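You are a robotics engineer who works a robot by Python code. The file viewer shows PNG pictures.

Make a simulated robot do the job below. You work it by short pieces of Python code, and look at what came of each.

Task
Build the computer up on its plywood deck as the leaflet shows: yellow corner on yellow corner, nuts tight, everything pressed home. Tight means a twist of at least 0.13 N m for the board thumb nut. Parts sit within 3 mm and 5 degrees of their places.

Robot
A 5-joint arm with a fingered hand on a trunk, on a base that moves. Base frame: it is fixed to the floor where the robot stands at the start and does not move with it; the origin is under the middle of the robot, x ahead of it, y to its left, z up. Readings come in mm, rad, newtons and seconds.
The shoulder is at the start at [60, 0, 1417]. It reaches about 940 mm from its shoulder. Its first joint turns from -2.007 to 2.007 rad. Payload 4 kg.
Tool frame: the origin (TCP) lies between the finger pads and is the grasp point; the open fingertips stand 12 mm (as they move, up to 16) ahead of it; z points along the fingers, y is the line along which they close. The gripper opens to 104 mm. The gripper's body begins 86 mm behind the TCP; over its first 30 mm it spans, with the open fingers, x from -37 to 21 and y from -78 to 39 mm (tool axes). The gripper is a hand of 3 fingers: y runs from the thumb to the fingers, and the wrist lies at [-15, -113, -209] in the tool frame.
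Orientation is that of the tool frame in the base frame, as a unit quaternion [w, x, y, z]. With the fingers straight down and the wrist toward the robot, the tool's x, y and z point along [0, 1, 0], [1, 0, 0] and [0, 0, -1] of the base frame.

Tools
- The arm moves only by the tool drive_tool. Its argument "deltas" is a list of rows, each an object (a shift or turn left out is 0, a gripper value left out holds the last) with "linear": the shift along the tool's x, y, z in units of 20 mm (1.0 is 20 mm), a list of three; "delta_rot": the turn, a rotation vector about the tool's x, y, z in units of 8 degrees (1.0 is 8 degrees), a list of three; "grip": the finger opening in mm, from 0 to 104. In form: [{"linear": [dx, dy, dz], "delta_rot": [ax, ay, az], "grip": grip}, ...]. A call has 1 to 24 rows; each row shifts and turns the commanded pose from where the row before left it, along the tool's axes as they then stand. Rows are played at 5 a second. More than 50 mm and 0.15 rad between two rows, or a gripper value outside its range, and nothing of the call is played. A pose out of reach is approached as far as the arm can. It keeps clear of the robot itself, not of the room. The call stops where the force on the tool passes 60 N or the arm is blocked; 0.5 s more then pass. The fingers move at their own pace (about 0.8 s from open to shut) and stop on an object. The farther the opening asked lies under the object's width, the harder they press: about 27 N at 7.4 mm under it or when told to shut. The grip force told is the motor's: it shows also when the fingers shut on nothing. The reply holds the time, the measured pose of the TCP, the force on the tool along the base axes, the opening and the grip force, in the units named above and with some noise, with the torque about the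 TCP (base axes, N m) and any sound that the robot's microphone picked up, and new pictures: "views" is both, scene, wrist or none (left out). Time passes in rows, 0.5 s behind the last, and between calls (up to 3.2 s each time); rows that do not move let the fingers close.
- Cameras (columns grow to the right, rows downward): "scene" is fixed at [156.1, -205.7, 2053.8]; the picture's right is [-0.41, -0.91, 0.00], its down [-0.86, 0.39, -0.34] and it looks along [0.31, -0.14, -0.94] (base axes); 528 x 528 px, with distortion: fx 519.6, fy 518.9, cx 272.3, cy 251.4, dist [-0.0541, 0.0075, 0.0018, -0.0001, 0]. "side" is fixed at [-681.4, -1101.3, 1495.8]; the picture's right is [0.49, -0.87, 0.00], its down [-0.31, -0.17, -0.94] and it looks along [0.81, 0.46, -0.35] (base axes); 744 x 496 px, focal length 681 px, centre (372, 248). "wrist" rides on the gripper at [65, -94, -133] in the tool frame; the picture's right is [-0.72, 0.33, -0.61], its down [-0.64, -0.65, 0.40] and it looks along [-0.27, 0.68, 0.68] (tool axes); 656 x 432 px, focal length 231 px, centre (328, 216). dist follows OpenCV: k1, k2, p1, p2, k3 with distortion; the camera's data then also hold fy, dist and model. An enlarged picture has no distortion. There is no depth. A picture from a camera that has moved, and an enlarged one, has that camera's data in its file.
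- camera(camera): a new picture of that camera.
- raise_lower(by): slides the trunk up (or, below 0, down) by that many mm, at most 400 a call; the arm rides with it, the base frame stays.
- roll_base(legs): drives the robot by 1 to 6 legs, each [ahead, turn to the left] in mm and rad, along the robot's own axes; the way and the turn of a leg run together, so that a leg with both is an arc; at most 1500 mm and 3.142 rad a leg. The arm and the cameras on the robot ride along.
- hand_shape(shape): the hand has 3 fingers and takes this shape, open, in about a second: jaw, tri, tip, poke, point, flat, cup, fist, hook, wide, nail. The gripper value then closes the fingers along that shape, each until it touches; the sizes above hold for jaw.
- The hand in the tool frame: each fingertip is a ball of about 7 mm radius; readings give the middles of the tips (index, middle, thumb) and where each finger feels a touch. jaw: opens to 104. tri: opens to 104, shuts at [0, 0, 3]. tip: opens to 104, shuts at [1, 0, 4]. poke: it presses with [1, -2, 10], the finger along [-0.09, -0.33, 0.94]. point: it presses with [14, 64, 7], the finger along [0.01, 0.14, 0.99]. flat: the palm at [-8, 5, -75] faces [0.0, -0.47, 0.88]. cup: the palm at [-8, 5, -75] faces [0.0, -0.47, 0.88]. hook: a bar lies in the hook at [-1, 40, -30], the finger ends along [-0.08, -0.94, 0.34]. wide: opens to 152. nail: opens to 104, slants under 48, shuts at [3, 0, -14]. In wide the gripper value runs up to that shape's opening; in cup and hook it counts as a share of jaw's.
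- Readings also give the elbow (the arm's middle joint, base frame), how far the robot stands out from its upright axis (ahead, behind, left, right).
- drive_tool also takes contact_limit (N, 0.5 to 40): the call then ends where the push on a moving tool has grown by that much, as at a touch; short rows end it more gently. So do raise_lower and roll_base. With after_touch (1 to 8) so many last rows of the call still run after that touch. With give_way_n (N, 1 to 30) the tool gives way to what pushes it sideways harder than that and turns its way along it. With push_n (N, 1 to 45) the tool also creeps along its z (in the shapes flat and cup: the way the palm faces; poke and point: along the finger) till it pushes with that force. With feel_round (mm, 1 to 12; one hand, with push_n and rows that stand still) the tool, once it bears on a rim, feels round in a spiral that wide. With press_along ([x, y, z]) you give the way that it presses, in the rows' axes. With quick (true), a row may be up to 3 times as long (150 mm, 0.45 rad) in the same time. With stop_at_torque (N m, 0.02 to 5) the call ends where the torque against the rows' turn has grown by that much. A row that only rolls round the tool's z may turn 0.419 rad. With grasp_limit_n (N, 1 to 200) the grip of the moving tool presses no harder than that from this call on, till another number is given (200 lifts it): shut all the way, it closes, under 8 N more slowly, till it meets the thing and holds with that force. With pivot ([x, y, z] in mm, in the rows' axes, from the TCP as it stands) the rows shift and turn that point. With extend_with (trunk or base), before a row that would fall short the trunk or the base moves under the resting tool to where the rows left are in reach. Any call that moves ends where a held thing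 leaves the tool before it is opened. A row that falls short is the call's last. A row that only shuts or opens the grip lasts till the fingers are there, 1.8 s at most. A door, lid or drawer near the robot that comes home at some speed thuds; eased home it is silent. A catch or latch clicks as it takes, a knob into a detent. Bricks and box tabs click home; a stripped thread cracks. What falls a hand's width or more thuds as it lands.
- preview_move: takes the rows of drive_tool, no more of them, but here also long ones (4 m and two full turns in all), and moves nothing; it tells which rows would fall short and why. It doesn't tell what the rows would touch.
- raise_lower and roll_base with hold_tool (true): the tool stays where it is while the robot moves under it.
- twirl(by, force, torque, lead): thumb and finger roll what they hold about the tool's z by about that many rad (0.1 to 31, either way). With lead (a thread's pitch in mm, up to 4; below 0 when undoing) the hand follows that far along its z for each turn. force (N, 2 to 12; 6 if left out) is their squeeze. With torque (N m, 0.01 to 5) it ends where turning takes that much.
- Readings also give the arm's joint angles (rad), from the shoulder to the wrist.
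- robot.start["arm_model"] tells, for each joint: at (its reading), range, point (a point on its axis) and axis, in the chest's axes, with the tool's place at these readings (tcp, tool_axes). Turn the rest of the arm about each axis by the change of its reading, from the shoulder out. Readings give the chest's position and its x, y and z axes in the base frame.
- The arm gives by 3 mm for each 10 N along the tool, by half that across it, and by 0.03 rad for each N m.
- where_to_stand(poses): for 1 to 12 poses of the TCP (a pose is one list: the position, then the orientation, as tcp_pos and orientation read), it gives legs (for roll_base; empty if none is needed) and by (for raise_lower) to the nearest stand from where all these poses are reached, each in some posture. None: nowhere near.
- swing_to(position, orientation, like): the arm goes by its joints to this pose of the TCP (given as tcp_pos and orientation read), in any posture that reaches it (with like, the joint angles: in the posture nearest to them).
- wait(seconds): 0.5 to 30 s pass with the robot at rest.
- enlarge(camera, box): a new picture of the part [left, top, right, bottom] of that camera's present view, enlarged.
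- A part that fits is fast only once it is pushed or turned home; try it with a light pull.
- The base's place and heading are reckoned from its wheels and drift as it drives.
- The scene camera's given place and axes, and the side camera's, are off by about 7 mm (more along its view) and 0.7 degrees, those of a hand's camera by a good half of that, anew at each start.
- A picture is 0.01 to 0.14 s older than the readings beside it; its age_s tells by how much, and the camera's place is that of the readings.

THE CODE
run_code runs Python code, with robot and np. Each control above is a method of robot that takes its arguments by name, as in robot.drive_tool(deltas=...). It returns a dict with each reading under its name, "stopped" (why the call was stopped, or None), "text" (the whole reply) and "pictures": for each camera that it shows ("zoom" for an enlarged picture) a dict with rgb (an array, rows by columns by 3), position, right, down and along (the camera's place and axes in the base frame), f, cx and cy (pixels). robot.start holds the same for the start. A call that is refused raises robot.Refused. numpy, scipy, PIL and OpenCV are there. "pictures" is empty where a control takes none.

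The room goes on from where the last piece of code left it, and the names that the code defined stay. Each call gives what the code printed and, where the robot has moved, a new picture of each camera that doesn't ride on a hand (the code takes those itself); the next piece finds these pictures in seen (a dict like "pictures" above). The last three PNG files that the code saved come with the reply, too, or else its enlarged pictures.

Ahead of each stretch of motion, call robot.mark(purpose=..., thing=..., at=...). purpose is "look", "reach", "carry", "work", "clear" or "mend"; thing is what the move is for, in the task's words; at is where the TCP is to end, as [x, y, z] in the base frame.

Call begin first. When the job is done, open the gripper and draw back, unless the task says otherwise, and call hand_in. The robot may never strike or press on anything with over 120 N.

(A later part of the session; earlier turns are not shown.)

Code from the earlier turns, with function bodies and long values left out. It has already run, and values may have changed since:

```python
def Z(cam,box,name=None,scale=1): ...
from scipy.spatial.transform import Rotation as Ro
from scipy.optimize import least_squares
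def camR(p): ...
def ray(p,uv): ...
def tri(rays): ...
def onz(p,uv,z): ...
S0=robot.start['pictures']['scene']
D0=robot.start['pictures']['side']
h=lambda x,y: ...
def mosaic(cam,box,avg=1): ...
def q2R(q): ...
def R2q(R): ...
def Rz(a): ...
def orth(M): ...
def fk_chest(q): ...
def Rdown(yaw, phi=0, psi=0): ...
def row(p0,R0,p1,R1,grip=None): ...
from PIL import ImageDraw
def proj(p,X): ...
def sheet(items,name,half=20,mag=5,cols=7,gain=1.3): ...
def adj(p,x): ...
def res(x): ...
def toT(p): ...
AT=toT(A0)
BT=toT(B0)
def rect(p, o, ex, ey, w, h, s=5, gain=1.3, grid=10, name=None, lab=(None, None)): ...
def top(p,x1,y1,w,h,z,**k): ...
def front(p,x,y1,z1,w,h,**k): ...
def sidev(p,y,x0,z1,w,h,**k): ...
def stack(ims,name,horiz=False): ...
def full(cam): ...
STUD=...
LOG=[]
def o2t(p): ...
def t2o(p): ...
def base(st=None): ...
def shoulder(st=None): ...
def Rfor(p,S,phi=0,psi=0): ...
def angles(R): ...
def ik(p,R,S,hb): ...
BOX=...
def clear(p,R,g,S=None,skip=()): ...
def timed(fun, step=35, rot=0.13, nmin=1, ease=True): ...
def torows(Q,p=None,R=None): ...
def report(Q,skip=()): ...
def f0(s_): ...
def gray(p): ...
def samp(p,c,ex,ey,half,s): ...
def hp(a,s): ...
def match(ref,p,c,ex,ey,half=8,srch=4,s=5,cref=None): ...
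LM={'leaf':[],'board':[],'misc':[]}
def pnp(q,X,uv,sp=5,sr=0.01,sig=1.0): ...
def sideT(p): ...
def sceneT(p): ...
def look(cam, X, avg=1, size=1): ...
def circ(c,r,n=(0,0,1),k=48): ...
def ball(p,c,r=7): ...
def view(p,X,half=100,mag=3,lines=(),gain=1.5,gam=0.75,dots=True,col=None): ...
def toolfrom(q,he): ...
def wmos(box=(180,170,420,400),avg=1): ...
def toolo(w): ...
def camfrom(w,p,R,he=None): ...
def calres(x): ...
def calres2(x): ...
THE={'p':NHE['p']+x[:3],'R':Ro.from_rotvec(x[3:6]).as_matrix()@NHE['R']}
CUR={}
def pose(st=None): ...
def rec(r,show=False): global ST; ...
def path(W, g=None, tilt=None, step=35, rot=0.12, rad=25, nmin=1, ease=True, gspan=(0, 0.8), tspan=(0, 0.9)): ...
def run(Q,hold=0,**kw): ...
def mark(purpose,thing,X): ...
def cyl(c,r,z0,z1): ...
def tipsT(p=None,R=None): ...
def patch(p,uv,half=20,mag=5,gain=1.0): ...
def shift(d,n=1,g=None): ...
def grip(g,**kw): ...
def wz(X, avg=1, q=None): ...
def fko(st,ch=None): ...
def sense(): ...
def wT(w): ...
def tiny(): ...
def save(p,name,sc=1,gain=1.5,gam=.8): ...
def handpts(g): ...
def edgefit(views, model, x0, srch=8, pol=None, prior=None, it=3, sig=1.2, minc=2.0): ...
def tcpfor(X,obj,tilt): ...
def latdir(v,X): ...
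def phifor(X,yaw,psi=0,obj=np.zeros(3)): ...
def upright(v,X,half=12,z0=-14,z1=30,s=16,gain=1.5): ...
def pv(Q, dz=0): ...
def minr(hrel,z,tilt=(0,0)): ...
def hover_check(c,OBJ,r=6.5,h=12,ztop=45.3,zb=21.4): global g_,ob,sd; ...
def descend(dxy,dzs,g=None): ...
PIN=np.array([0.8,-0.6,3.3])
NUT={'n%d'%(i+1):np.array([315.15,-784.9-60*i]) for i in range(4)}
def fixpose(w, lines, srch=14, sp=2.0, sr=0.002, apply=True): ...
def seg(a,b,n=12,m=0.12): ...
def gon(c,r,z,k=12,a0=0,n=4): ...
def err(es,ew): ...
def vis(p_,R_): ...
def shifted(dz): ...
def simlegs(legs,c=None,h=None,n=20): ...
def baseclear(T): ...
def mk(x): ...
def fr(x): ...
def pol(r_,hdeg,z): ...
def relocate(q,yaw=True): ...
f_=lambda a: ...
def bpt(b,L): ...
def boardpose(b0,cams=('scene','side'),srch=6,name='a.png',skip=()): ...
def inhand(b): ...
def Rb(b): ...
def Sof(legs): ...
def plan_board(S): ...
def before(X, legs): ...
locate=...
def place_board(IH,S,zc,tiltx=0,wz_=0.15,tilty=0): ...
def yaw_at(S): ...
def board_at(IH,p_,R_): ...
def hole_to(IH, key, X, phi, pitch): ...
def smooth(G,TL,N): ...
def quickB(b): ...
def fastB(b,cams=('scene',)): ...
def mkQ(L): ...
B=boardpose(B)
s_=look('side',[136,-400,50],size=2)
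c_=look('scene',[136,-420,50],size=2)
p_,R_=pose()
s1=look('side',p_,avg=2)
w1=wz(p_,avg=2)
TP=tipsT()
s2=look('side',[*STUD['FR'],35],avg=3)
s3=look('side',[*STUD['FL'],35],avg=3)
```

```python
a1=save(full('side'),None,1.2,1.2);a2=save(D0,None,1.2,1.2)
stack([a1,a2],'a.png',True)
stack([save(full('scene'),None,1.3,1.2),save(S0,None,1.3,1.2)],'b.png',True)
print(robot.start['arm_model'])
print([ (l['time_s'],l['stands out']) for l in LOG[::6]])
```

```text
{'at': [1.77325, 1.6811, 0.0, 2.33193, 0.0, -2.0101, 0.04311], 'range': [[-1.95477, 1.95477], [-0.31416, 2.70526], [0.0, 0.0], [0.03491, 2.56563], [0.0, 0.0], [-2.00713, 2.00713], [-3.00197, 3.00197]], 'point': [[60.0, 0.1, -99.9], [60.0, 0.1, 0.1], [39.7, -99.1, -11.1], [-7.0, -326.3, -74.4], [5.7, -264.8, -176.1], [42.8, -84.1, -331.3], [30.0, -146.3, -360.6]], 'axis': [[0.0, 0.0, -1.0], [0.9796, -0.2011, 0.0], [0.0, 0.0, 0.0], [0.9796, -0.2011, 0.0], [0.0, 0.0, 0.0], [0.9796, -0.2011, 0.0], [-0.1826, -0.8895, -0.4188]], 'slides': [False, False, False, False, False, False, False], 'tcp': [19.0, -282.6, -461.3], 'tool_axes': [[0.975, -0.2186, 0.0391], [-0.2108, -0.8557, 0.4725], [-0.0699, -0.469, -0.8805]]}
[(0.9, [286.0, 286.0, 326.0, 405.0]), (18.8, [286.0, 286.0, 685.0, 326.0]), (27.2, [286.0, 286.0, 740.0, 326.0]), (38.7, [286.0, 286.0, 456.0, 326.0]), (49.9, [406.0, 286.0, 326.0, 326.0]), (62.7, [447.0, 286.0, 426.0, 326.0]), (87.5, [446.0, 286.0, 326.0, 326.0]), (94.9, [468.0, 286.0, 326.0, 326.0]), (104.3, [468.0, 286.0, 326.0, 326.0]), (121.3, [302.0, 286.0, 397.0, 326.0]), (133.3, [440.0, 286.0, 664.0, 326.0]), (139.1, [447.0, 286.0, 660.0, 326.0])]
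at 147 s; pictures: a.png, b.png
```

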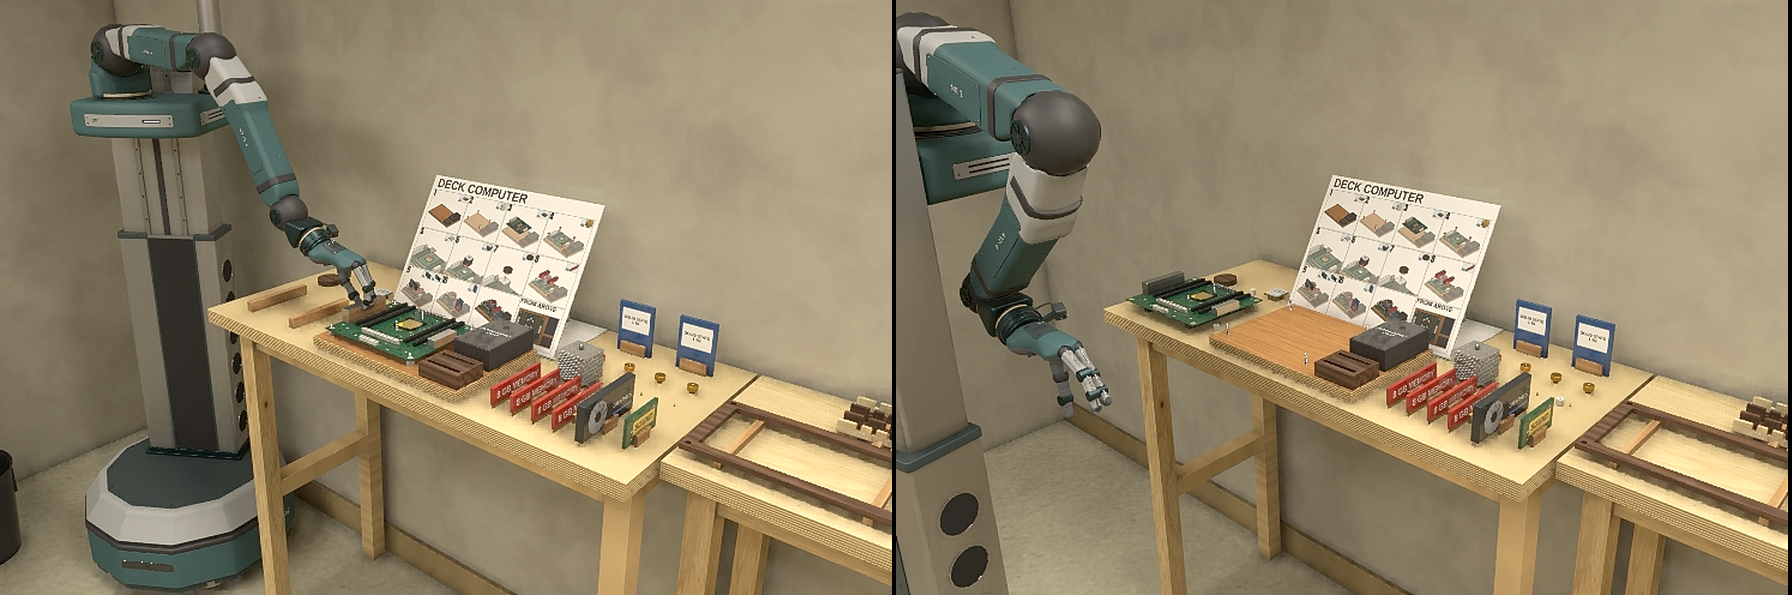

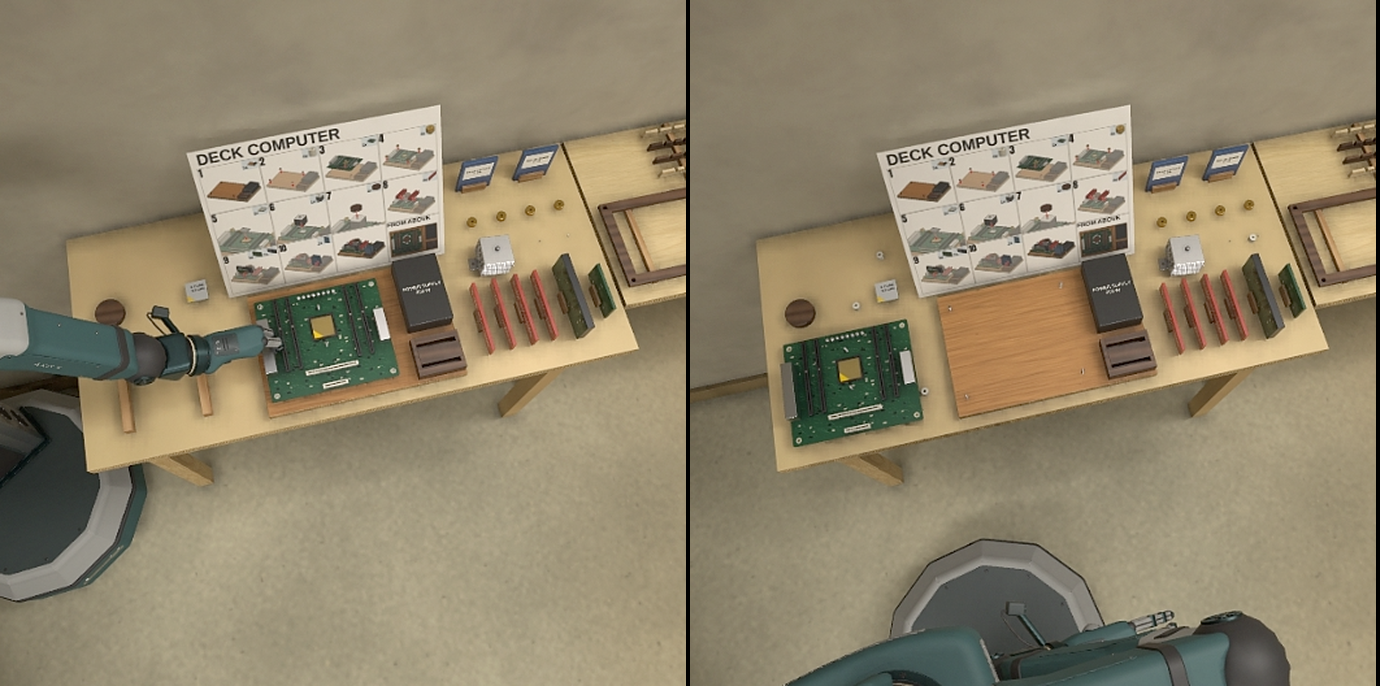

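```python
SOC=np.array([156.7,-456.4,38])
s1=look('side',SOC,avg=3);c1=look('scene',SOC,avg=3)
stack([view(s1,SOC,130,3.6),view(c1,SOC,130,3.6)],'a.png',True)
X=[287,-239.5,12];X2=[226,-798,30]
stack([view(BT,X,90,4),view(AT,X,90,4)],'b.png',True)
stack([view(BT,X2,150,3),view(AT,X2,150,3)],'c.png',True)
```

```text
at 147 s; pictures: a.png, b.png, c.png
```

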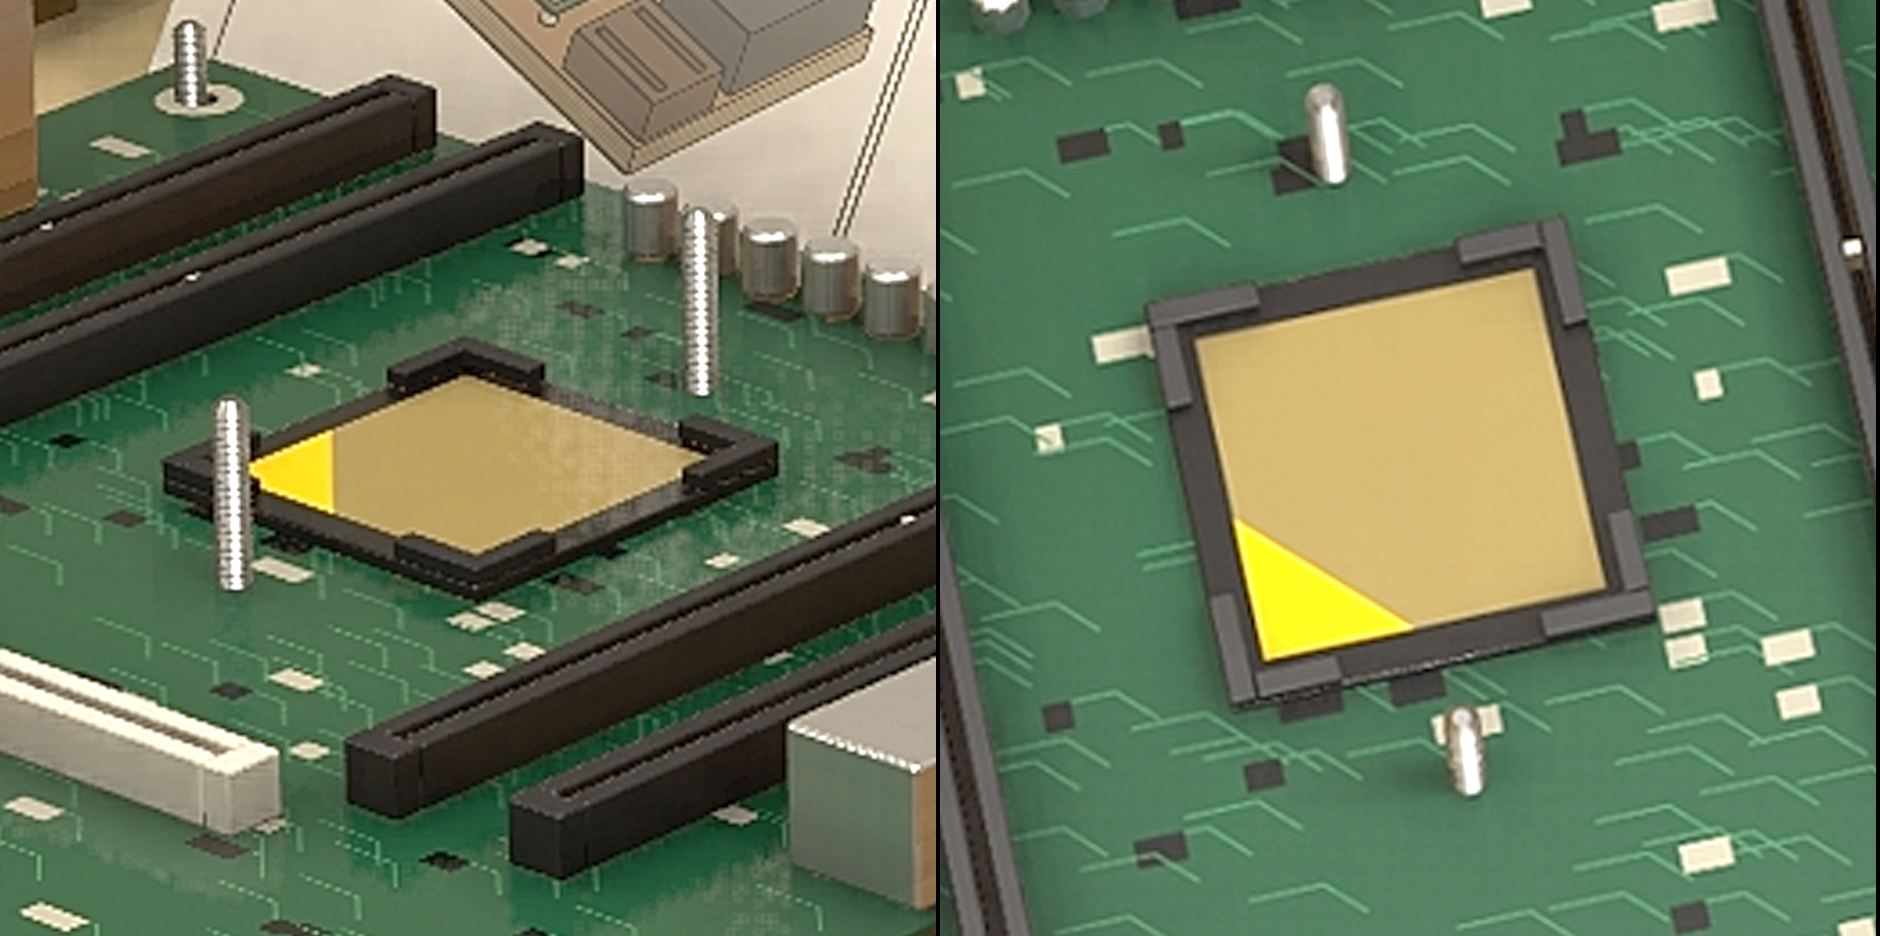

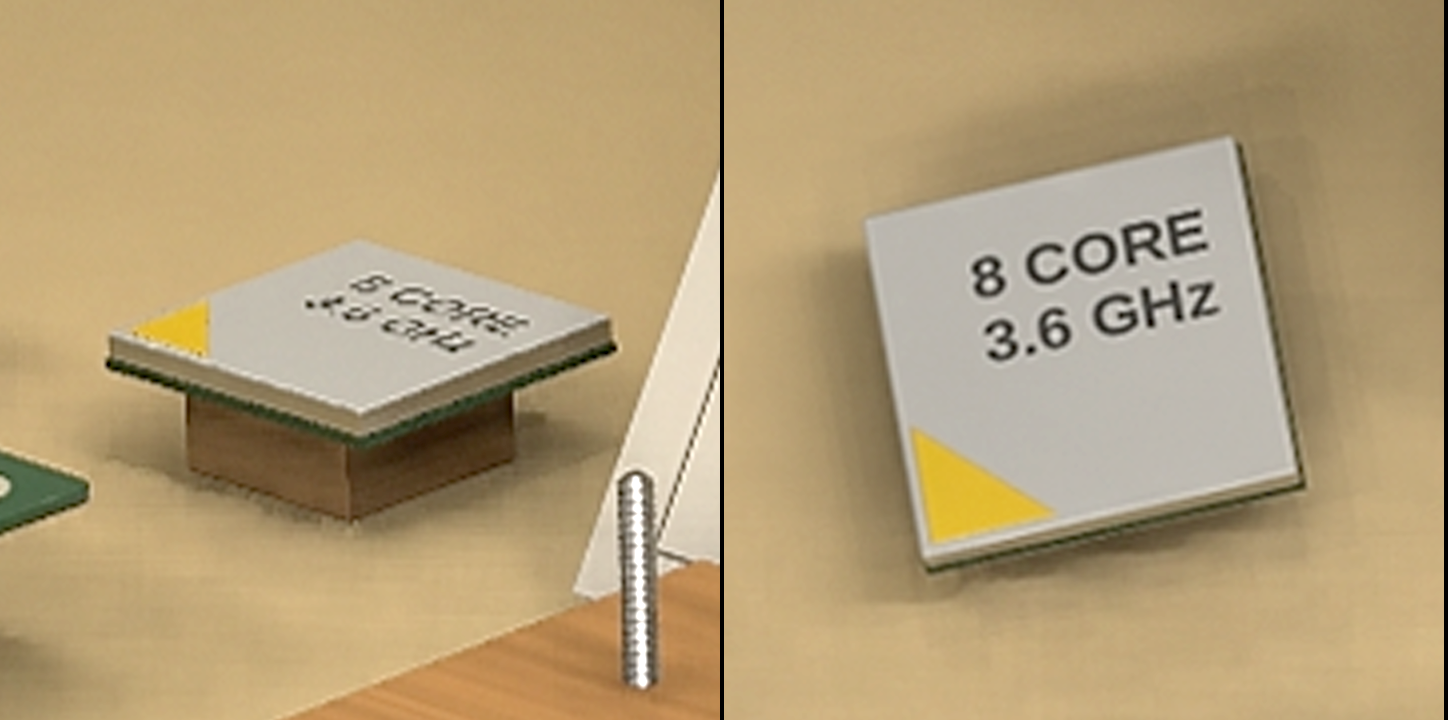

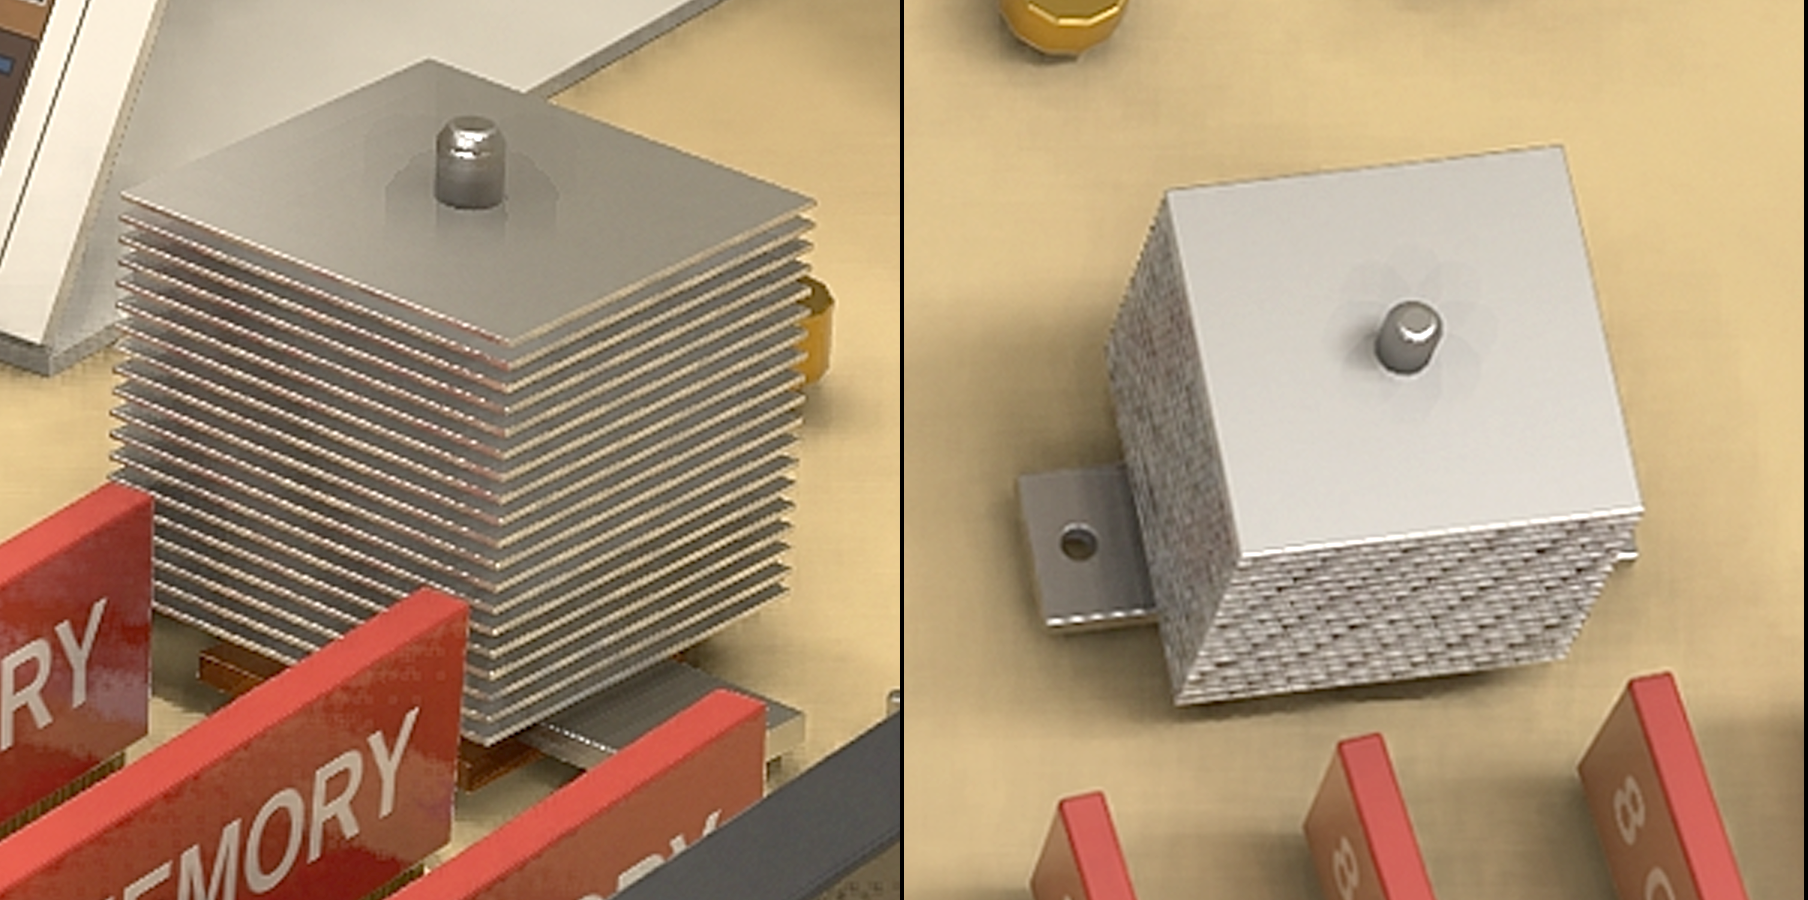

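```python
from scipy.optimize import minimize
def plan_legs(goal,hdeg,x0,margin=25,wl=1.0):
    def cost(x):
        L=x.reshape(-1,2)*[100,1];T=simlegs(L,n=12);e=T[-1]
        def dbox(lo,hi): return np.linalg.norm(np.maximum(0,np.maximum(np.array(lo)-T[:,:2],T[:,:2]-np.array(hi))),axis=1)-286
        cl=np.r_[dbox([58,-68],[400,-26])-margin,dbox([58,-1100],[400,-955])-margin,np.linalg.norm(T[:,:2]-[-315,815],axis=1)-426-margin]
        return np.r_[(e[:2]-goal)*3,(e[2]-np.radians(hdeg))*600,np.minimum(cl,0)*.7,wl*L[:,0]/100,wl*L[:,1]*3]
    s_=least_squares(cost,(np.array(x0,float)/[100,1]).ravel());L=s_.x.reshape(-1,2)*[100,1]
    L=[[round(float(a),1),round(float(b),4)] for a,b in L];T=simlegs(L);print(L,'end',T[-1,:2],np.degrees(T[-1,2]),baseclear(T),'xmin',T[:,0].min());return L
legs=plan_legs([-345,-610],-20,[[260,-.35],[540,1.33],[400,.2],[200,1.]],margin=65)
T=simlegs(legs);print(np.c_[T[::8,:2],np.degrees(T[::8,2])])
p0,R0=pose()
G=pol(450,np.degrees(base()[1])+6,200)
Q=[(p0,R0,30.)]+path([p0+[0,4,45],pol(640,-95,170),pol(520,-120,200),G],tilt=(0,0),step=45,rot=.14,rad=60,tspan=(.15,.9))
report(Q[3:]);print(pv(Q));print([q[0].round(0).tolist() for q in Q[:6]])
tiny()
```

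```text
[[228.6, -0.209], [416.0, 0.7282], [460.8, 0.4815], [240.0, 1.1982]] end [-344.99 -609.79] -20.008060458649492 {'legL': 65, 'legR': 245, 'bin': 143, 'wall': 48} xmin -476.9871421611292
[[ 111.74  397.17 -146.59]
 [  33.39  350.08 -151.38]
 [ -48.62  309.69 -156.17]
 [-172.54  248.78 -147.54]
 [-298.05  140.42 -130.85]
 [-388.25   -1.39 -114.87]
 [-449.23 -175.03 -103.83]
 [-475.85 -357.14  -92.8 ]
 [-466.42 -485.13  -71.5 ]
 [-415.7  -565.57  -44.04]]
rows 15 clear (63.1, 'io', 0, 0) | q (array([-0.97,  0.69,  1.53, -0.6 ,  0.  ]), array([-0.07,  1.2 ,  2.3 , -0.42,  0.1 ]), 552)
every row is in reach
[[136.0, -347.0, 55.0], [136.0, -345.0, 78.0], [115.0, -330.0, 110.0], [84.0, -310.0, 130.0], [53.0, -290.0, 149.0], [21.0, -268.0, 163.0]]
at 147 s; pictures: scene, side, t.png
```

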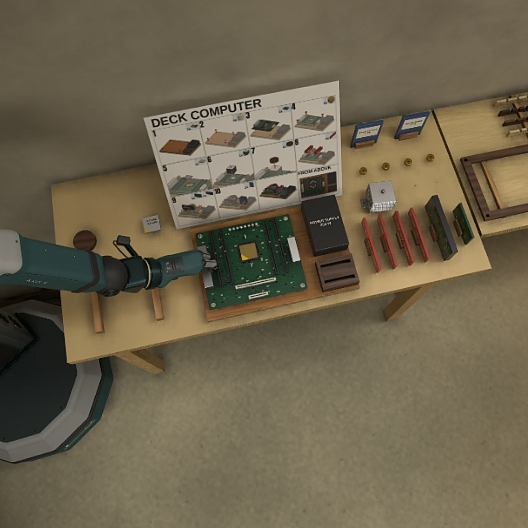

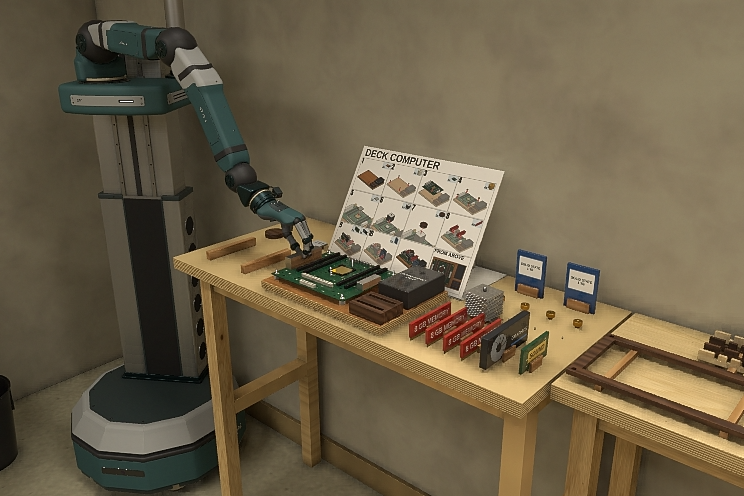

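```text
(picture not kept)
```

```python
mark('clear','board',G)
r=grip(32);print(r['fingertips'])
if r['finger_gap']>28 and np.linalg.norm(r['force'])<3:
    p0,R0=pose()
    Q=path([p0+[0,4,55],pol(640,-95,170),pol(520,-120,200),G],tilt=(0,0),step=45,rot=.14,rad=40,tspan=(.15,.9))
    run(Q)
    B=boardpose(B,name='a.png')
```

```text
T [ 136.57 -347.36   58.12] ypp [-91.17   4.94 -18.53] F [-0.2  -0.04  0.7 ] gap 32.9 gf 0.1 mean force: [0.42, -1.06, 5.26]
[[8.1, 23.3, 4.0], [-9.1, 22.9, 2.9], [-0.4, -24.6, 3.8]]
T [-271.54   77.69  193.45] ypp [-142.09    0.17   -0.22] F [-0.67  0.27  0.4 ] gap 32.9 gf 0.1
board [ 134.27 -456.28   35.77   -0.01   -0.1     0.19] (287, 279, 0.22) 6 holes {'FL': [48.9, -352.6, 35.6], 'FR': [49.6, -560.6, 35.6], 'BL': [218.9, -352.0, 35.9], 'BR': [219.6, -560.0, 35.9]}
at 154 s; pictures: scene, side, a.png
```

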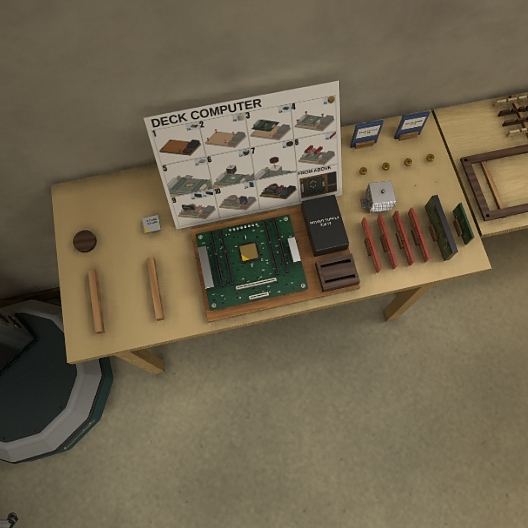

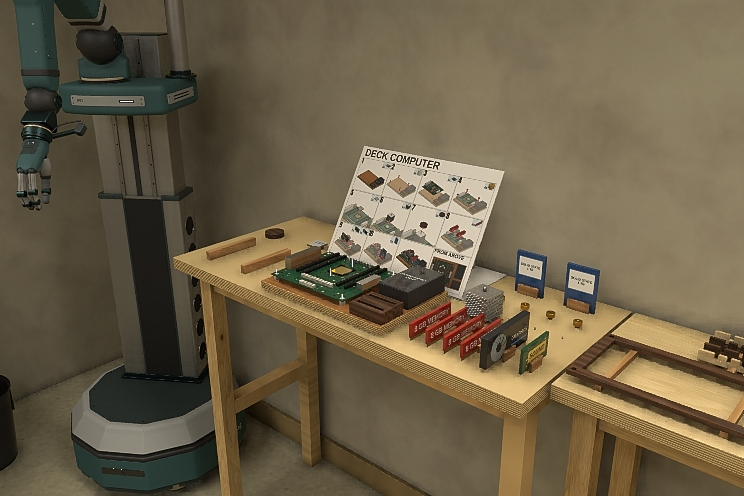

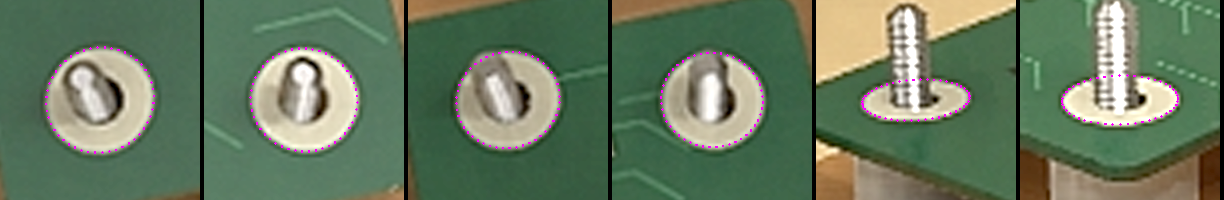

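```python
A2=sceneT(mosaic('scene',[60,100,490,365],1));B2=sideT(mosaic('side',[170,140,640,400],1))
gray(A2);gray(B2)
for nm,c_,hf in [('psu',[181,-645,66],14),('bay',[44,-680,48],8),('bay2',[82,-610,48],8),('deckFL',[21,-331,21.4],6),('deckFR',[21,-689,21.4],6),('nut2',[315,-845,15],10),('cpu',[287,-239,16.3],14),('hs',[226,-798,62],10),('disc',[283,-73,13],14)]:
    out=[]
    for ref,new in ((AT,A2),(BT,B2)):
        m=match(ref,new,np.array(c_,float),np.array([0,-1.,0]),np.array([-1.,0,0]),hf,4)
        out.append(None if not m else (round(float(m[0]),2),(onz(new,m[1],c_[2])-c_)[:2].round(2).tolist()))
    print(nm,out)
stack([top(A2,265,-315,390,260,35.6,s=4.5,grid=20)],'a.png')
```

```text
psu [(0.98, [-0.16, -0.71]), (0.95, [-0.08, -0.65])]
bay [(0.98, [0.12, -1.1]), (0.98, [0.0, -1.25])]
bay2 [(0.97, [-0.21, -1.0]), (0.95, [-0.24, -0.98])]
deckFL [(0.93, [-1.65, -1.26]), (0.91, [-1.28, -1.31])]
deckFR [(0.67, [0.14, -1.31]), (0.88, [0.08, -1.2])]
nut2 [(0.95, [0.01, -0.08]), (0.95, [0.06, -0.01])]
cpu [(0.99, [-0.01, 0.03]), (0.95, [-0.03, -0.04])]
hs [(0.99, [-0.04, -0.05]), (0.98, [-0.06, -0.01])]
disc [(0.92, [0.07, 0.12]), None]
at 154 s; pictures: a.png
```

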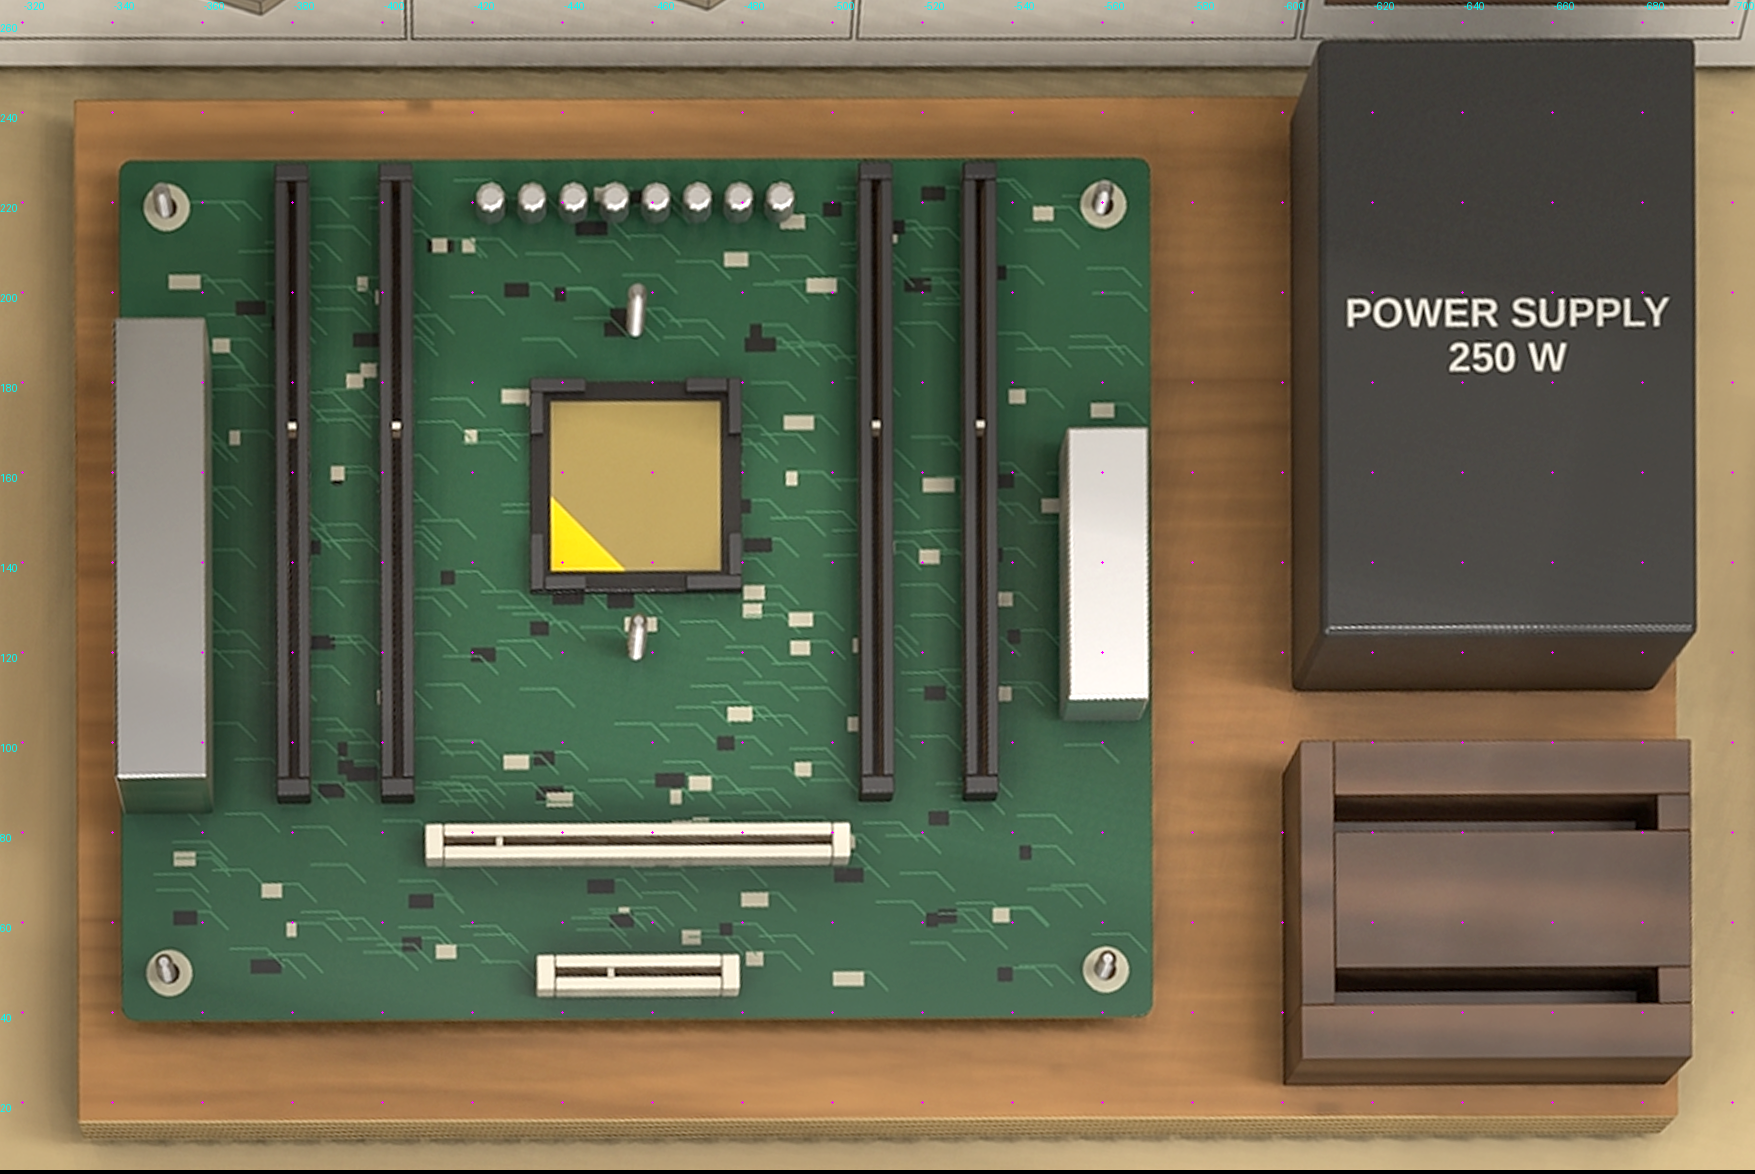

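```python
def silh(v,c,r,z0,z1,n=14):
    d=np.r_[latdir(v,[c[0],c[1],z0]),0];return [seg(np.r_[c[:2],z0]+s*r*d,np.r_[c[:2],z1]+s*r*d,n,0) for s in (-1,1)]
# deck motion from the matches
Pm=np.array([[181,-645],[44,-680],[82,-610],[21,-331],[21,-689]]);Dm=np.array([[-.12,-.68],[.06,-1.17],[-.22,-1.],[-1.4,-1.28],[.1,-1.25]])
f=lambda x:((Pm-[135,-510])@Rz(x[2]/100)[:2,:2].T+[135,-510]+x[:2]-Pm-Dm).ravel()
s_=least_squares(f,[0,0,0]);xd=s_.x;print(xd,np.degrees(xd[2]/100),abs(s_.fun).max())
STUD0={k:np.array(v,float) for k,v in STUD.items()}
ims=[]
for k in STUD0:
    c_=(STUD0[k][:2]-[135,-510])@Rz(xd[2]/100)[:2,:2].T+[135,-510]+xd[:2];print(k,c_)
    vs=[look('side',[*c_,40],avg=2),look('scene',[*c_,40],avg=2)]
    ims+=[view(v,[*c_,40],22,5,silh(v,c_,2,36,44)+[circ([*c_,45],1.)]) for v in vs]
    STUD[k]=c_
stack(ims,'a.png',True)
```

```text
[-0.65 -0.81  0.41] 0.2340057360995838 0.05860887556291805
FL [  48.8  -351.96]
BL [ 218.8  -351.26]
FR [  49.65 -559.96]
BR [ 219.65 -559.26]
at 154 s; pictures: a.png
```

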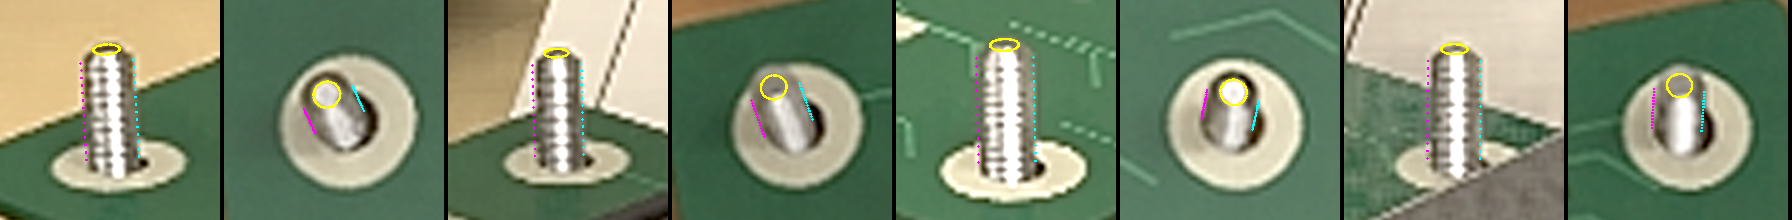

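```python
legs=plan_legs([-345,-610],-20,[[240,-.3],[430,.8],[460,.5],[240,1.2]],margin=95)
e=simlegs(legs)[-1];c_,hb=base();p_,R_=pose()
Gend=np.r_[e[:2]+Rz(e[2]-hb)[:2,:2]@(p_[:2]-c_[:2]),p_[2]];print(Gend)
mark('reach','board thumb nut',Gend)
r=rec(robot.roll_base(legs=legs))
print(base(),shoulder(),ST['trunk travel left (down, up)'])
CUR['w']=full('wrist');save(CUR['w'],'a.png',1.5)
```

```text
[[133.3, -0.412], [441.4, 0.8796], [519.6, 0.4618], [278.6, 1.2694]] end [-344.95 -609.82] -20.00318420538166 {'legL': 95, 'legR': 245, 'bin': 112, 'wall': 43} xmin -489.342721681969
[ 148.12 -738.77  193.45]
T [ 158.37 -729.68  194.13] ypp [-14.42   0.1   -0.22] F [0. 0. 0.] gap 32.9 gf 0.1
(array([-338.96, -613.18,  515.45]), np.float64(-0.3212964629909442)) [-282.17 -632.65  515.45] [-890.0, 100.0]
at 164 s; pictures: scene, side, a.png
```

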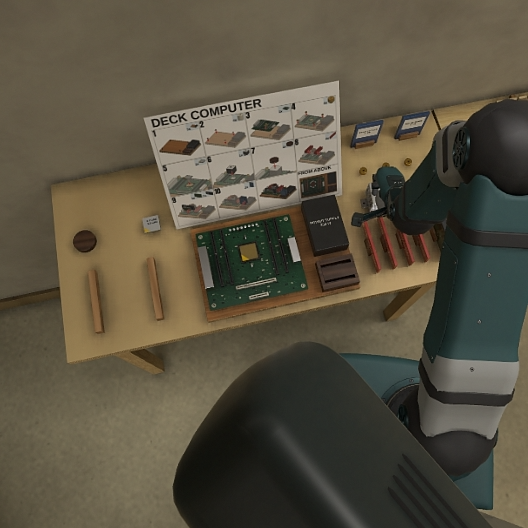

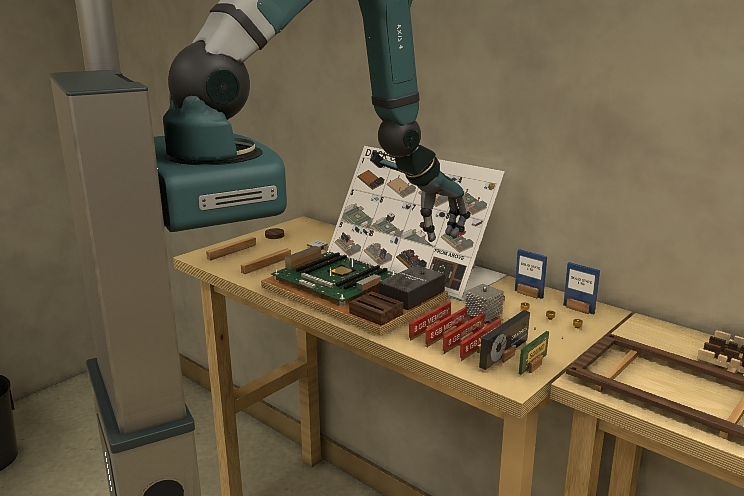

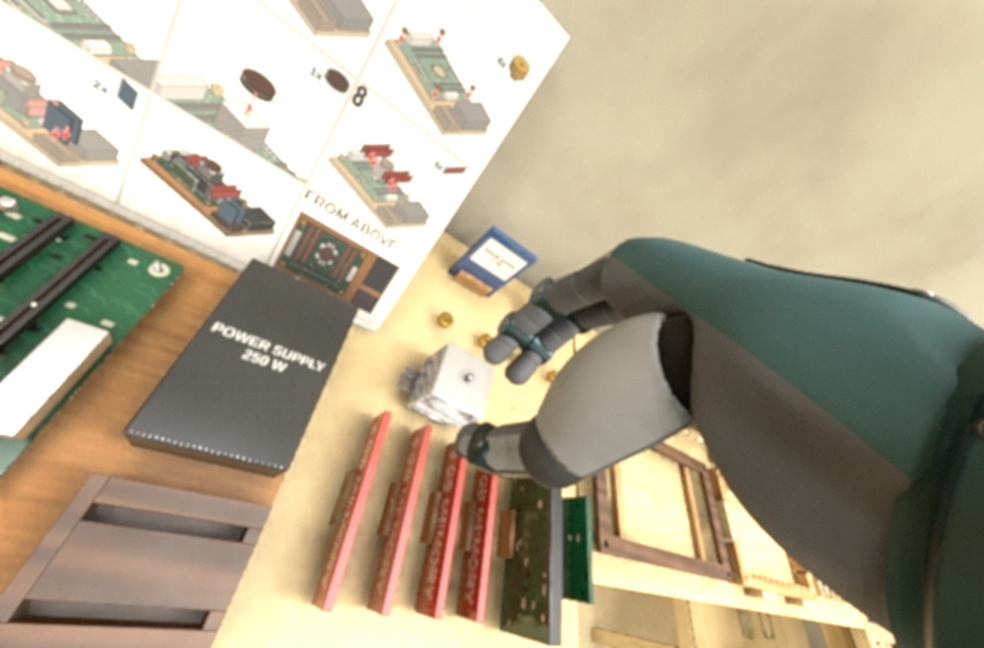

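```python
print([(np.round(l[0]).tolist(),l[3],len(l)) for l in LM['misc']],len(LM['leaf']),len(LM['board0']))
w=wmos((0,20,400,420));q=locate(w,groups=('leaf','board'),srch=16)
pt,Rt=toolfrom(q,THE);print(pt-pose()[0],np.degrees(Ro.from_matrix(Rt@pose()[1].T).as_rotvec()))
im=save(q,None,0.5,1.0,1);d=ImageDraw.Draw(im)
for uv in q['obs'][1]*0.5: d.ellipse([uv[0]-3,uv[1]-3,uv[0]+3,uv[1]+3],outline=(255,0,255))
for k,n_ in NUT.items():
    for L in cyl(n_,9.2,5,15.1): d.line([tuple(x) for x in proj(q,L)*.5],fill=(0,255,255))
im.save('a.png')
```

```text
[] 436 32
n 110 inl 109 med px 0.42 sd [0.28 0.23 0.29] [0.02 0.07 0.03]
[ -8.3  -10.41   1.24] [ 0.07  0.15 -1.58]
at 164 s; pictures: a.png
```

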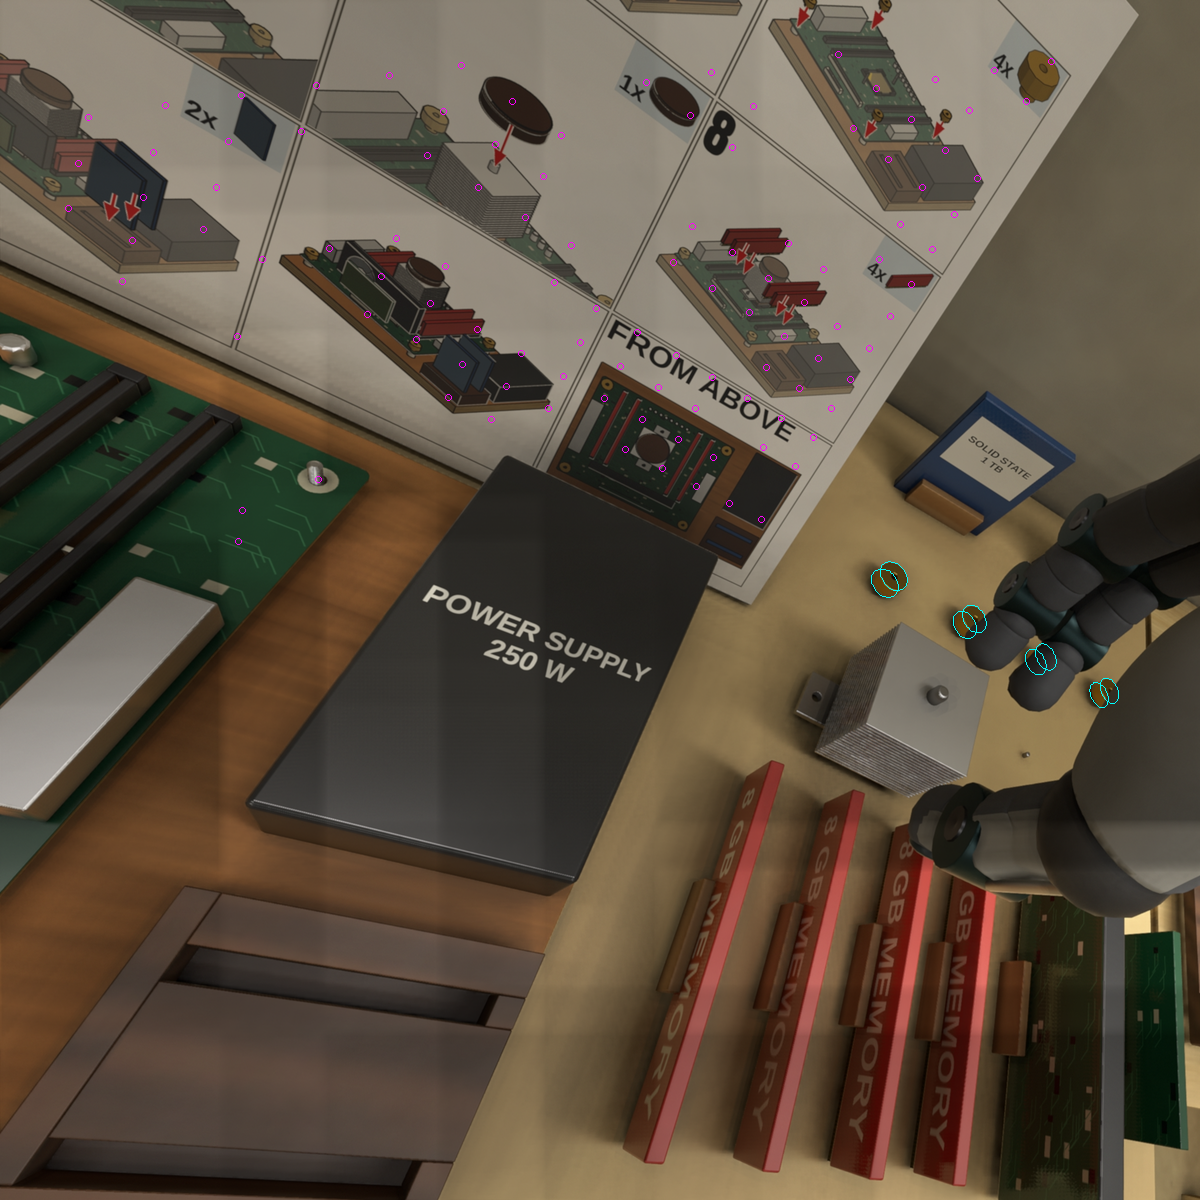

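```python
relocate(q)
BOX['hs']=([196,-829,0],[256.5,-768,62]);BOX['hspin']=([221,-803,0],[231,-793,72])
n1=np.r_[NUT['n1'][:2],10.8];print(NUT,PIN)
G=tcpfor(n1,PIN,(0,0));H=G+[3,0,55]
mark('reach','board thumb nut',G)
rec(robot.hand_shape(shape='tip'))
Q=path([H+[-15,4,55],H],g=27,tilt=(0,0),step=40,rad=50);report(Q);print(pv(Q))
for g_ in (27,18): print(clear(G,Rfor(G,shoulder()),g_,skip=('table',)))
run(Q)
CUR['w']=full('wrist');p_,R_=pose();print(ST['fingertips'])
s1=look('side',p_+[-20,0,20],size=2)
Hp=handpts(27);Xs=p_+Hp[:,:3]@R_.T
view(s1,p_+[-20,0,10],330,1.6,[ball(s1,x,r_) for x,r_ in zip(Xs[:13],Hp[:13,3])]).save('a.png')
```

```text
moved [ -8.3  -10.41   1.24] [ 0.07  0.15 -1.58] S [-287.62 -630.95  516.69]
{'n1': array([ 315.15, -784.9 ]), 'n2': array([ 315.15, -844.9 ]), 'n3': array([ 315.15, -904.9 ]), 'n4': array([ 315.15, -964.9 ])} [ 0.8 -0.6  3.3]
T [ 149.87 -740.93  195.37] ypp [-16.11   0.1   -0.22] F [ 0.11  0.53 -0.2 ] gap 94.4 gf 0.1
rows 8 clear (15.0, 'ssd', 4, 7) | q (array([-0.07,  0.75,  1.47, -0.48, -0.  ]), array([-0.07,  1.25,  2.23, -0.23,  0.  ]), 565)
every row is in reach
(5.3, 'hs', 10)
(7.4, 'hs', 10)
T [ 317.64 -785.75   68.92] ypp [-15.78   0.06   0.12] F [0.05 0.31 0.1 ] gap 25.0 gf 0.0
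[[0.0, 20.4, 4.0], [-8.9, -3.9, -47.3], [0.0, -21.8, 3.4]]
at 167 s; pictures: scene, side, a.png
```

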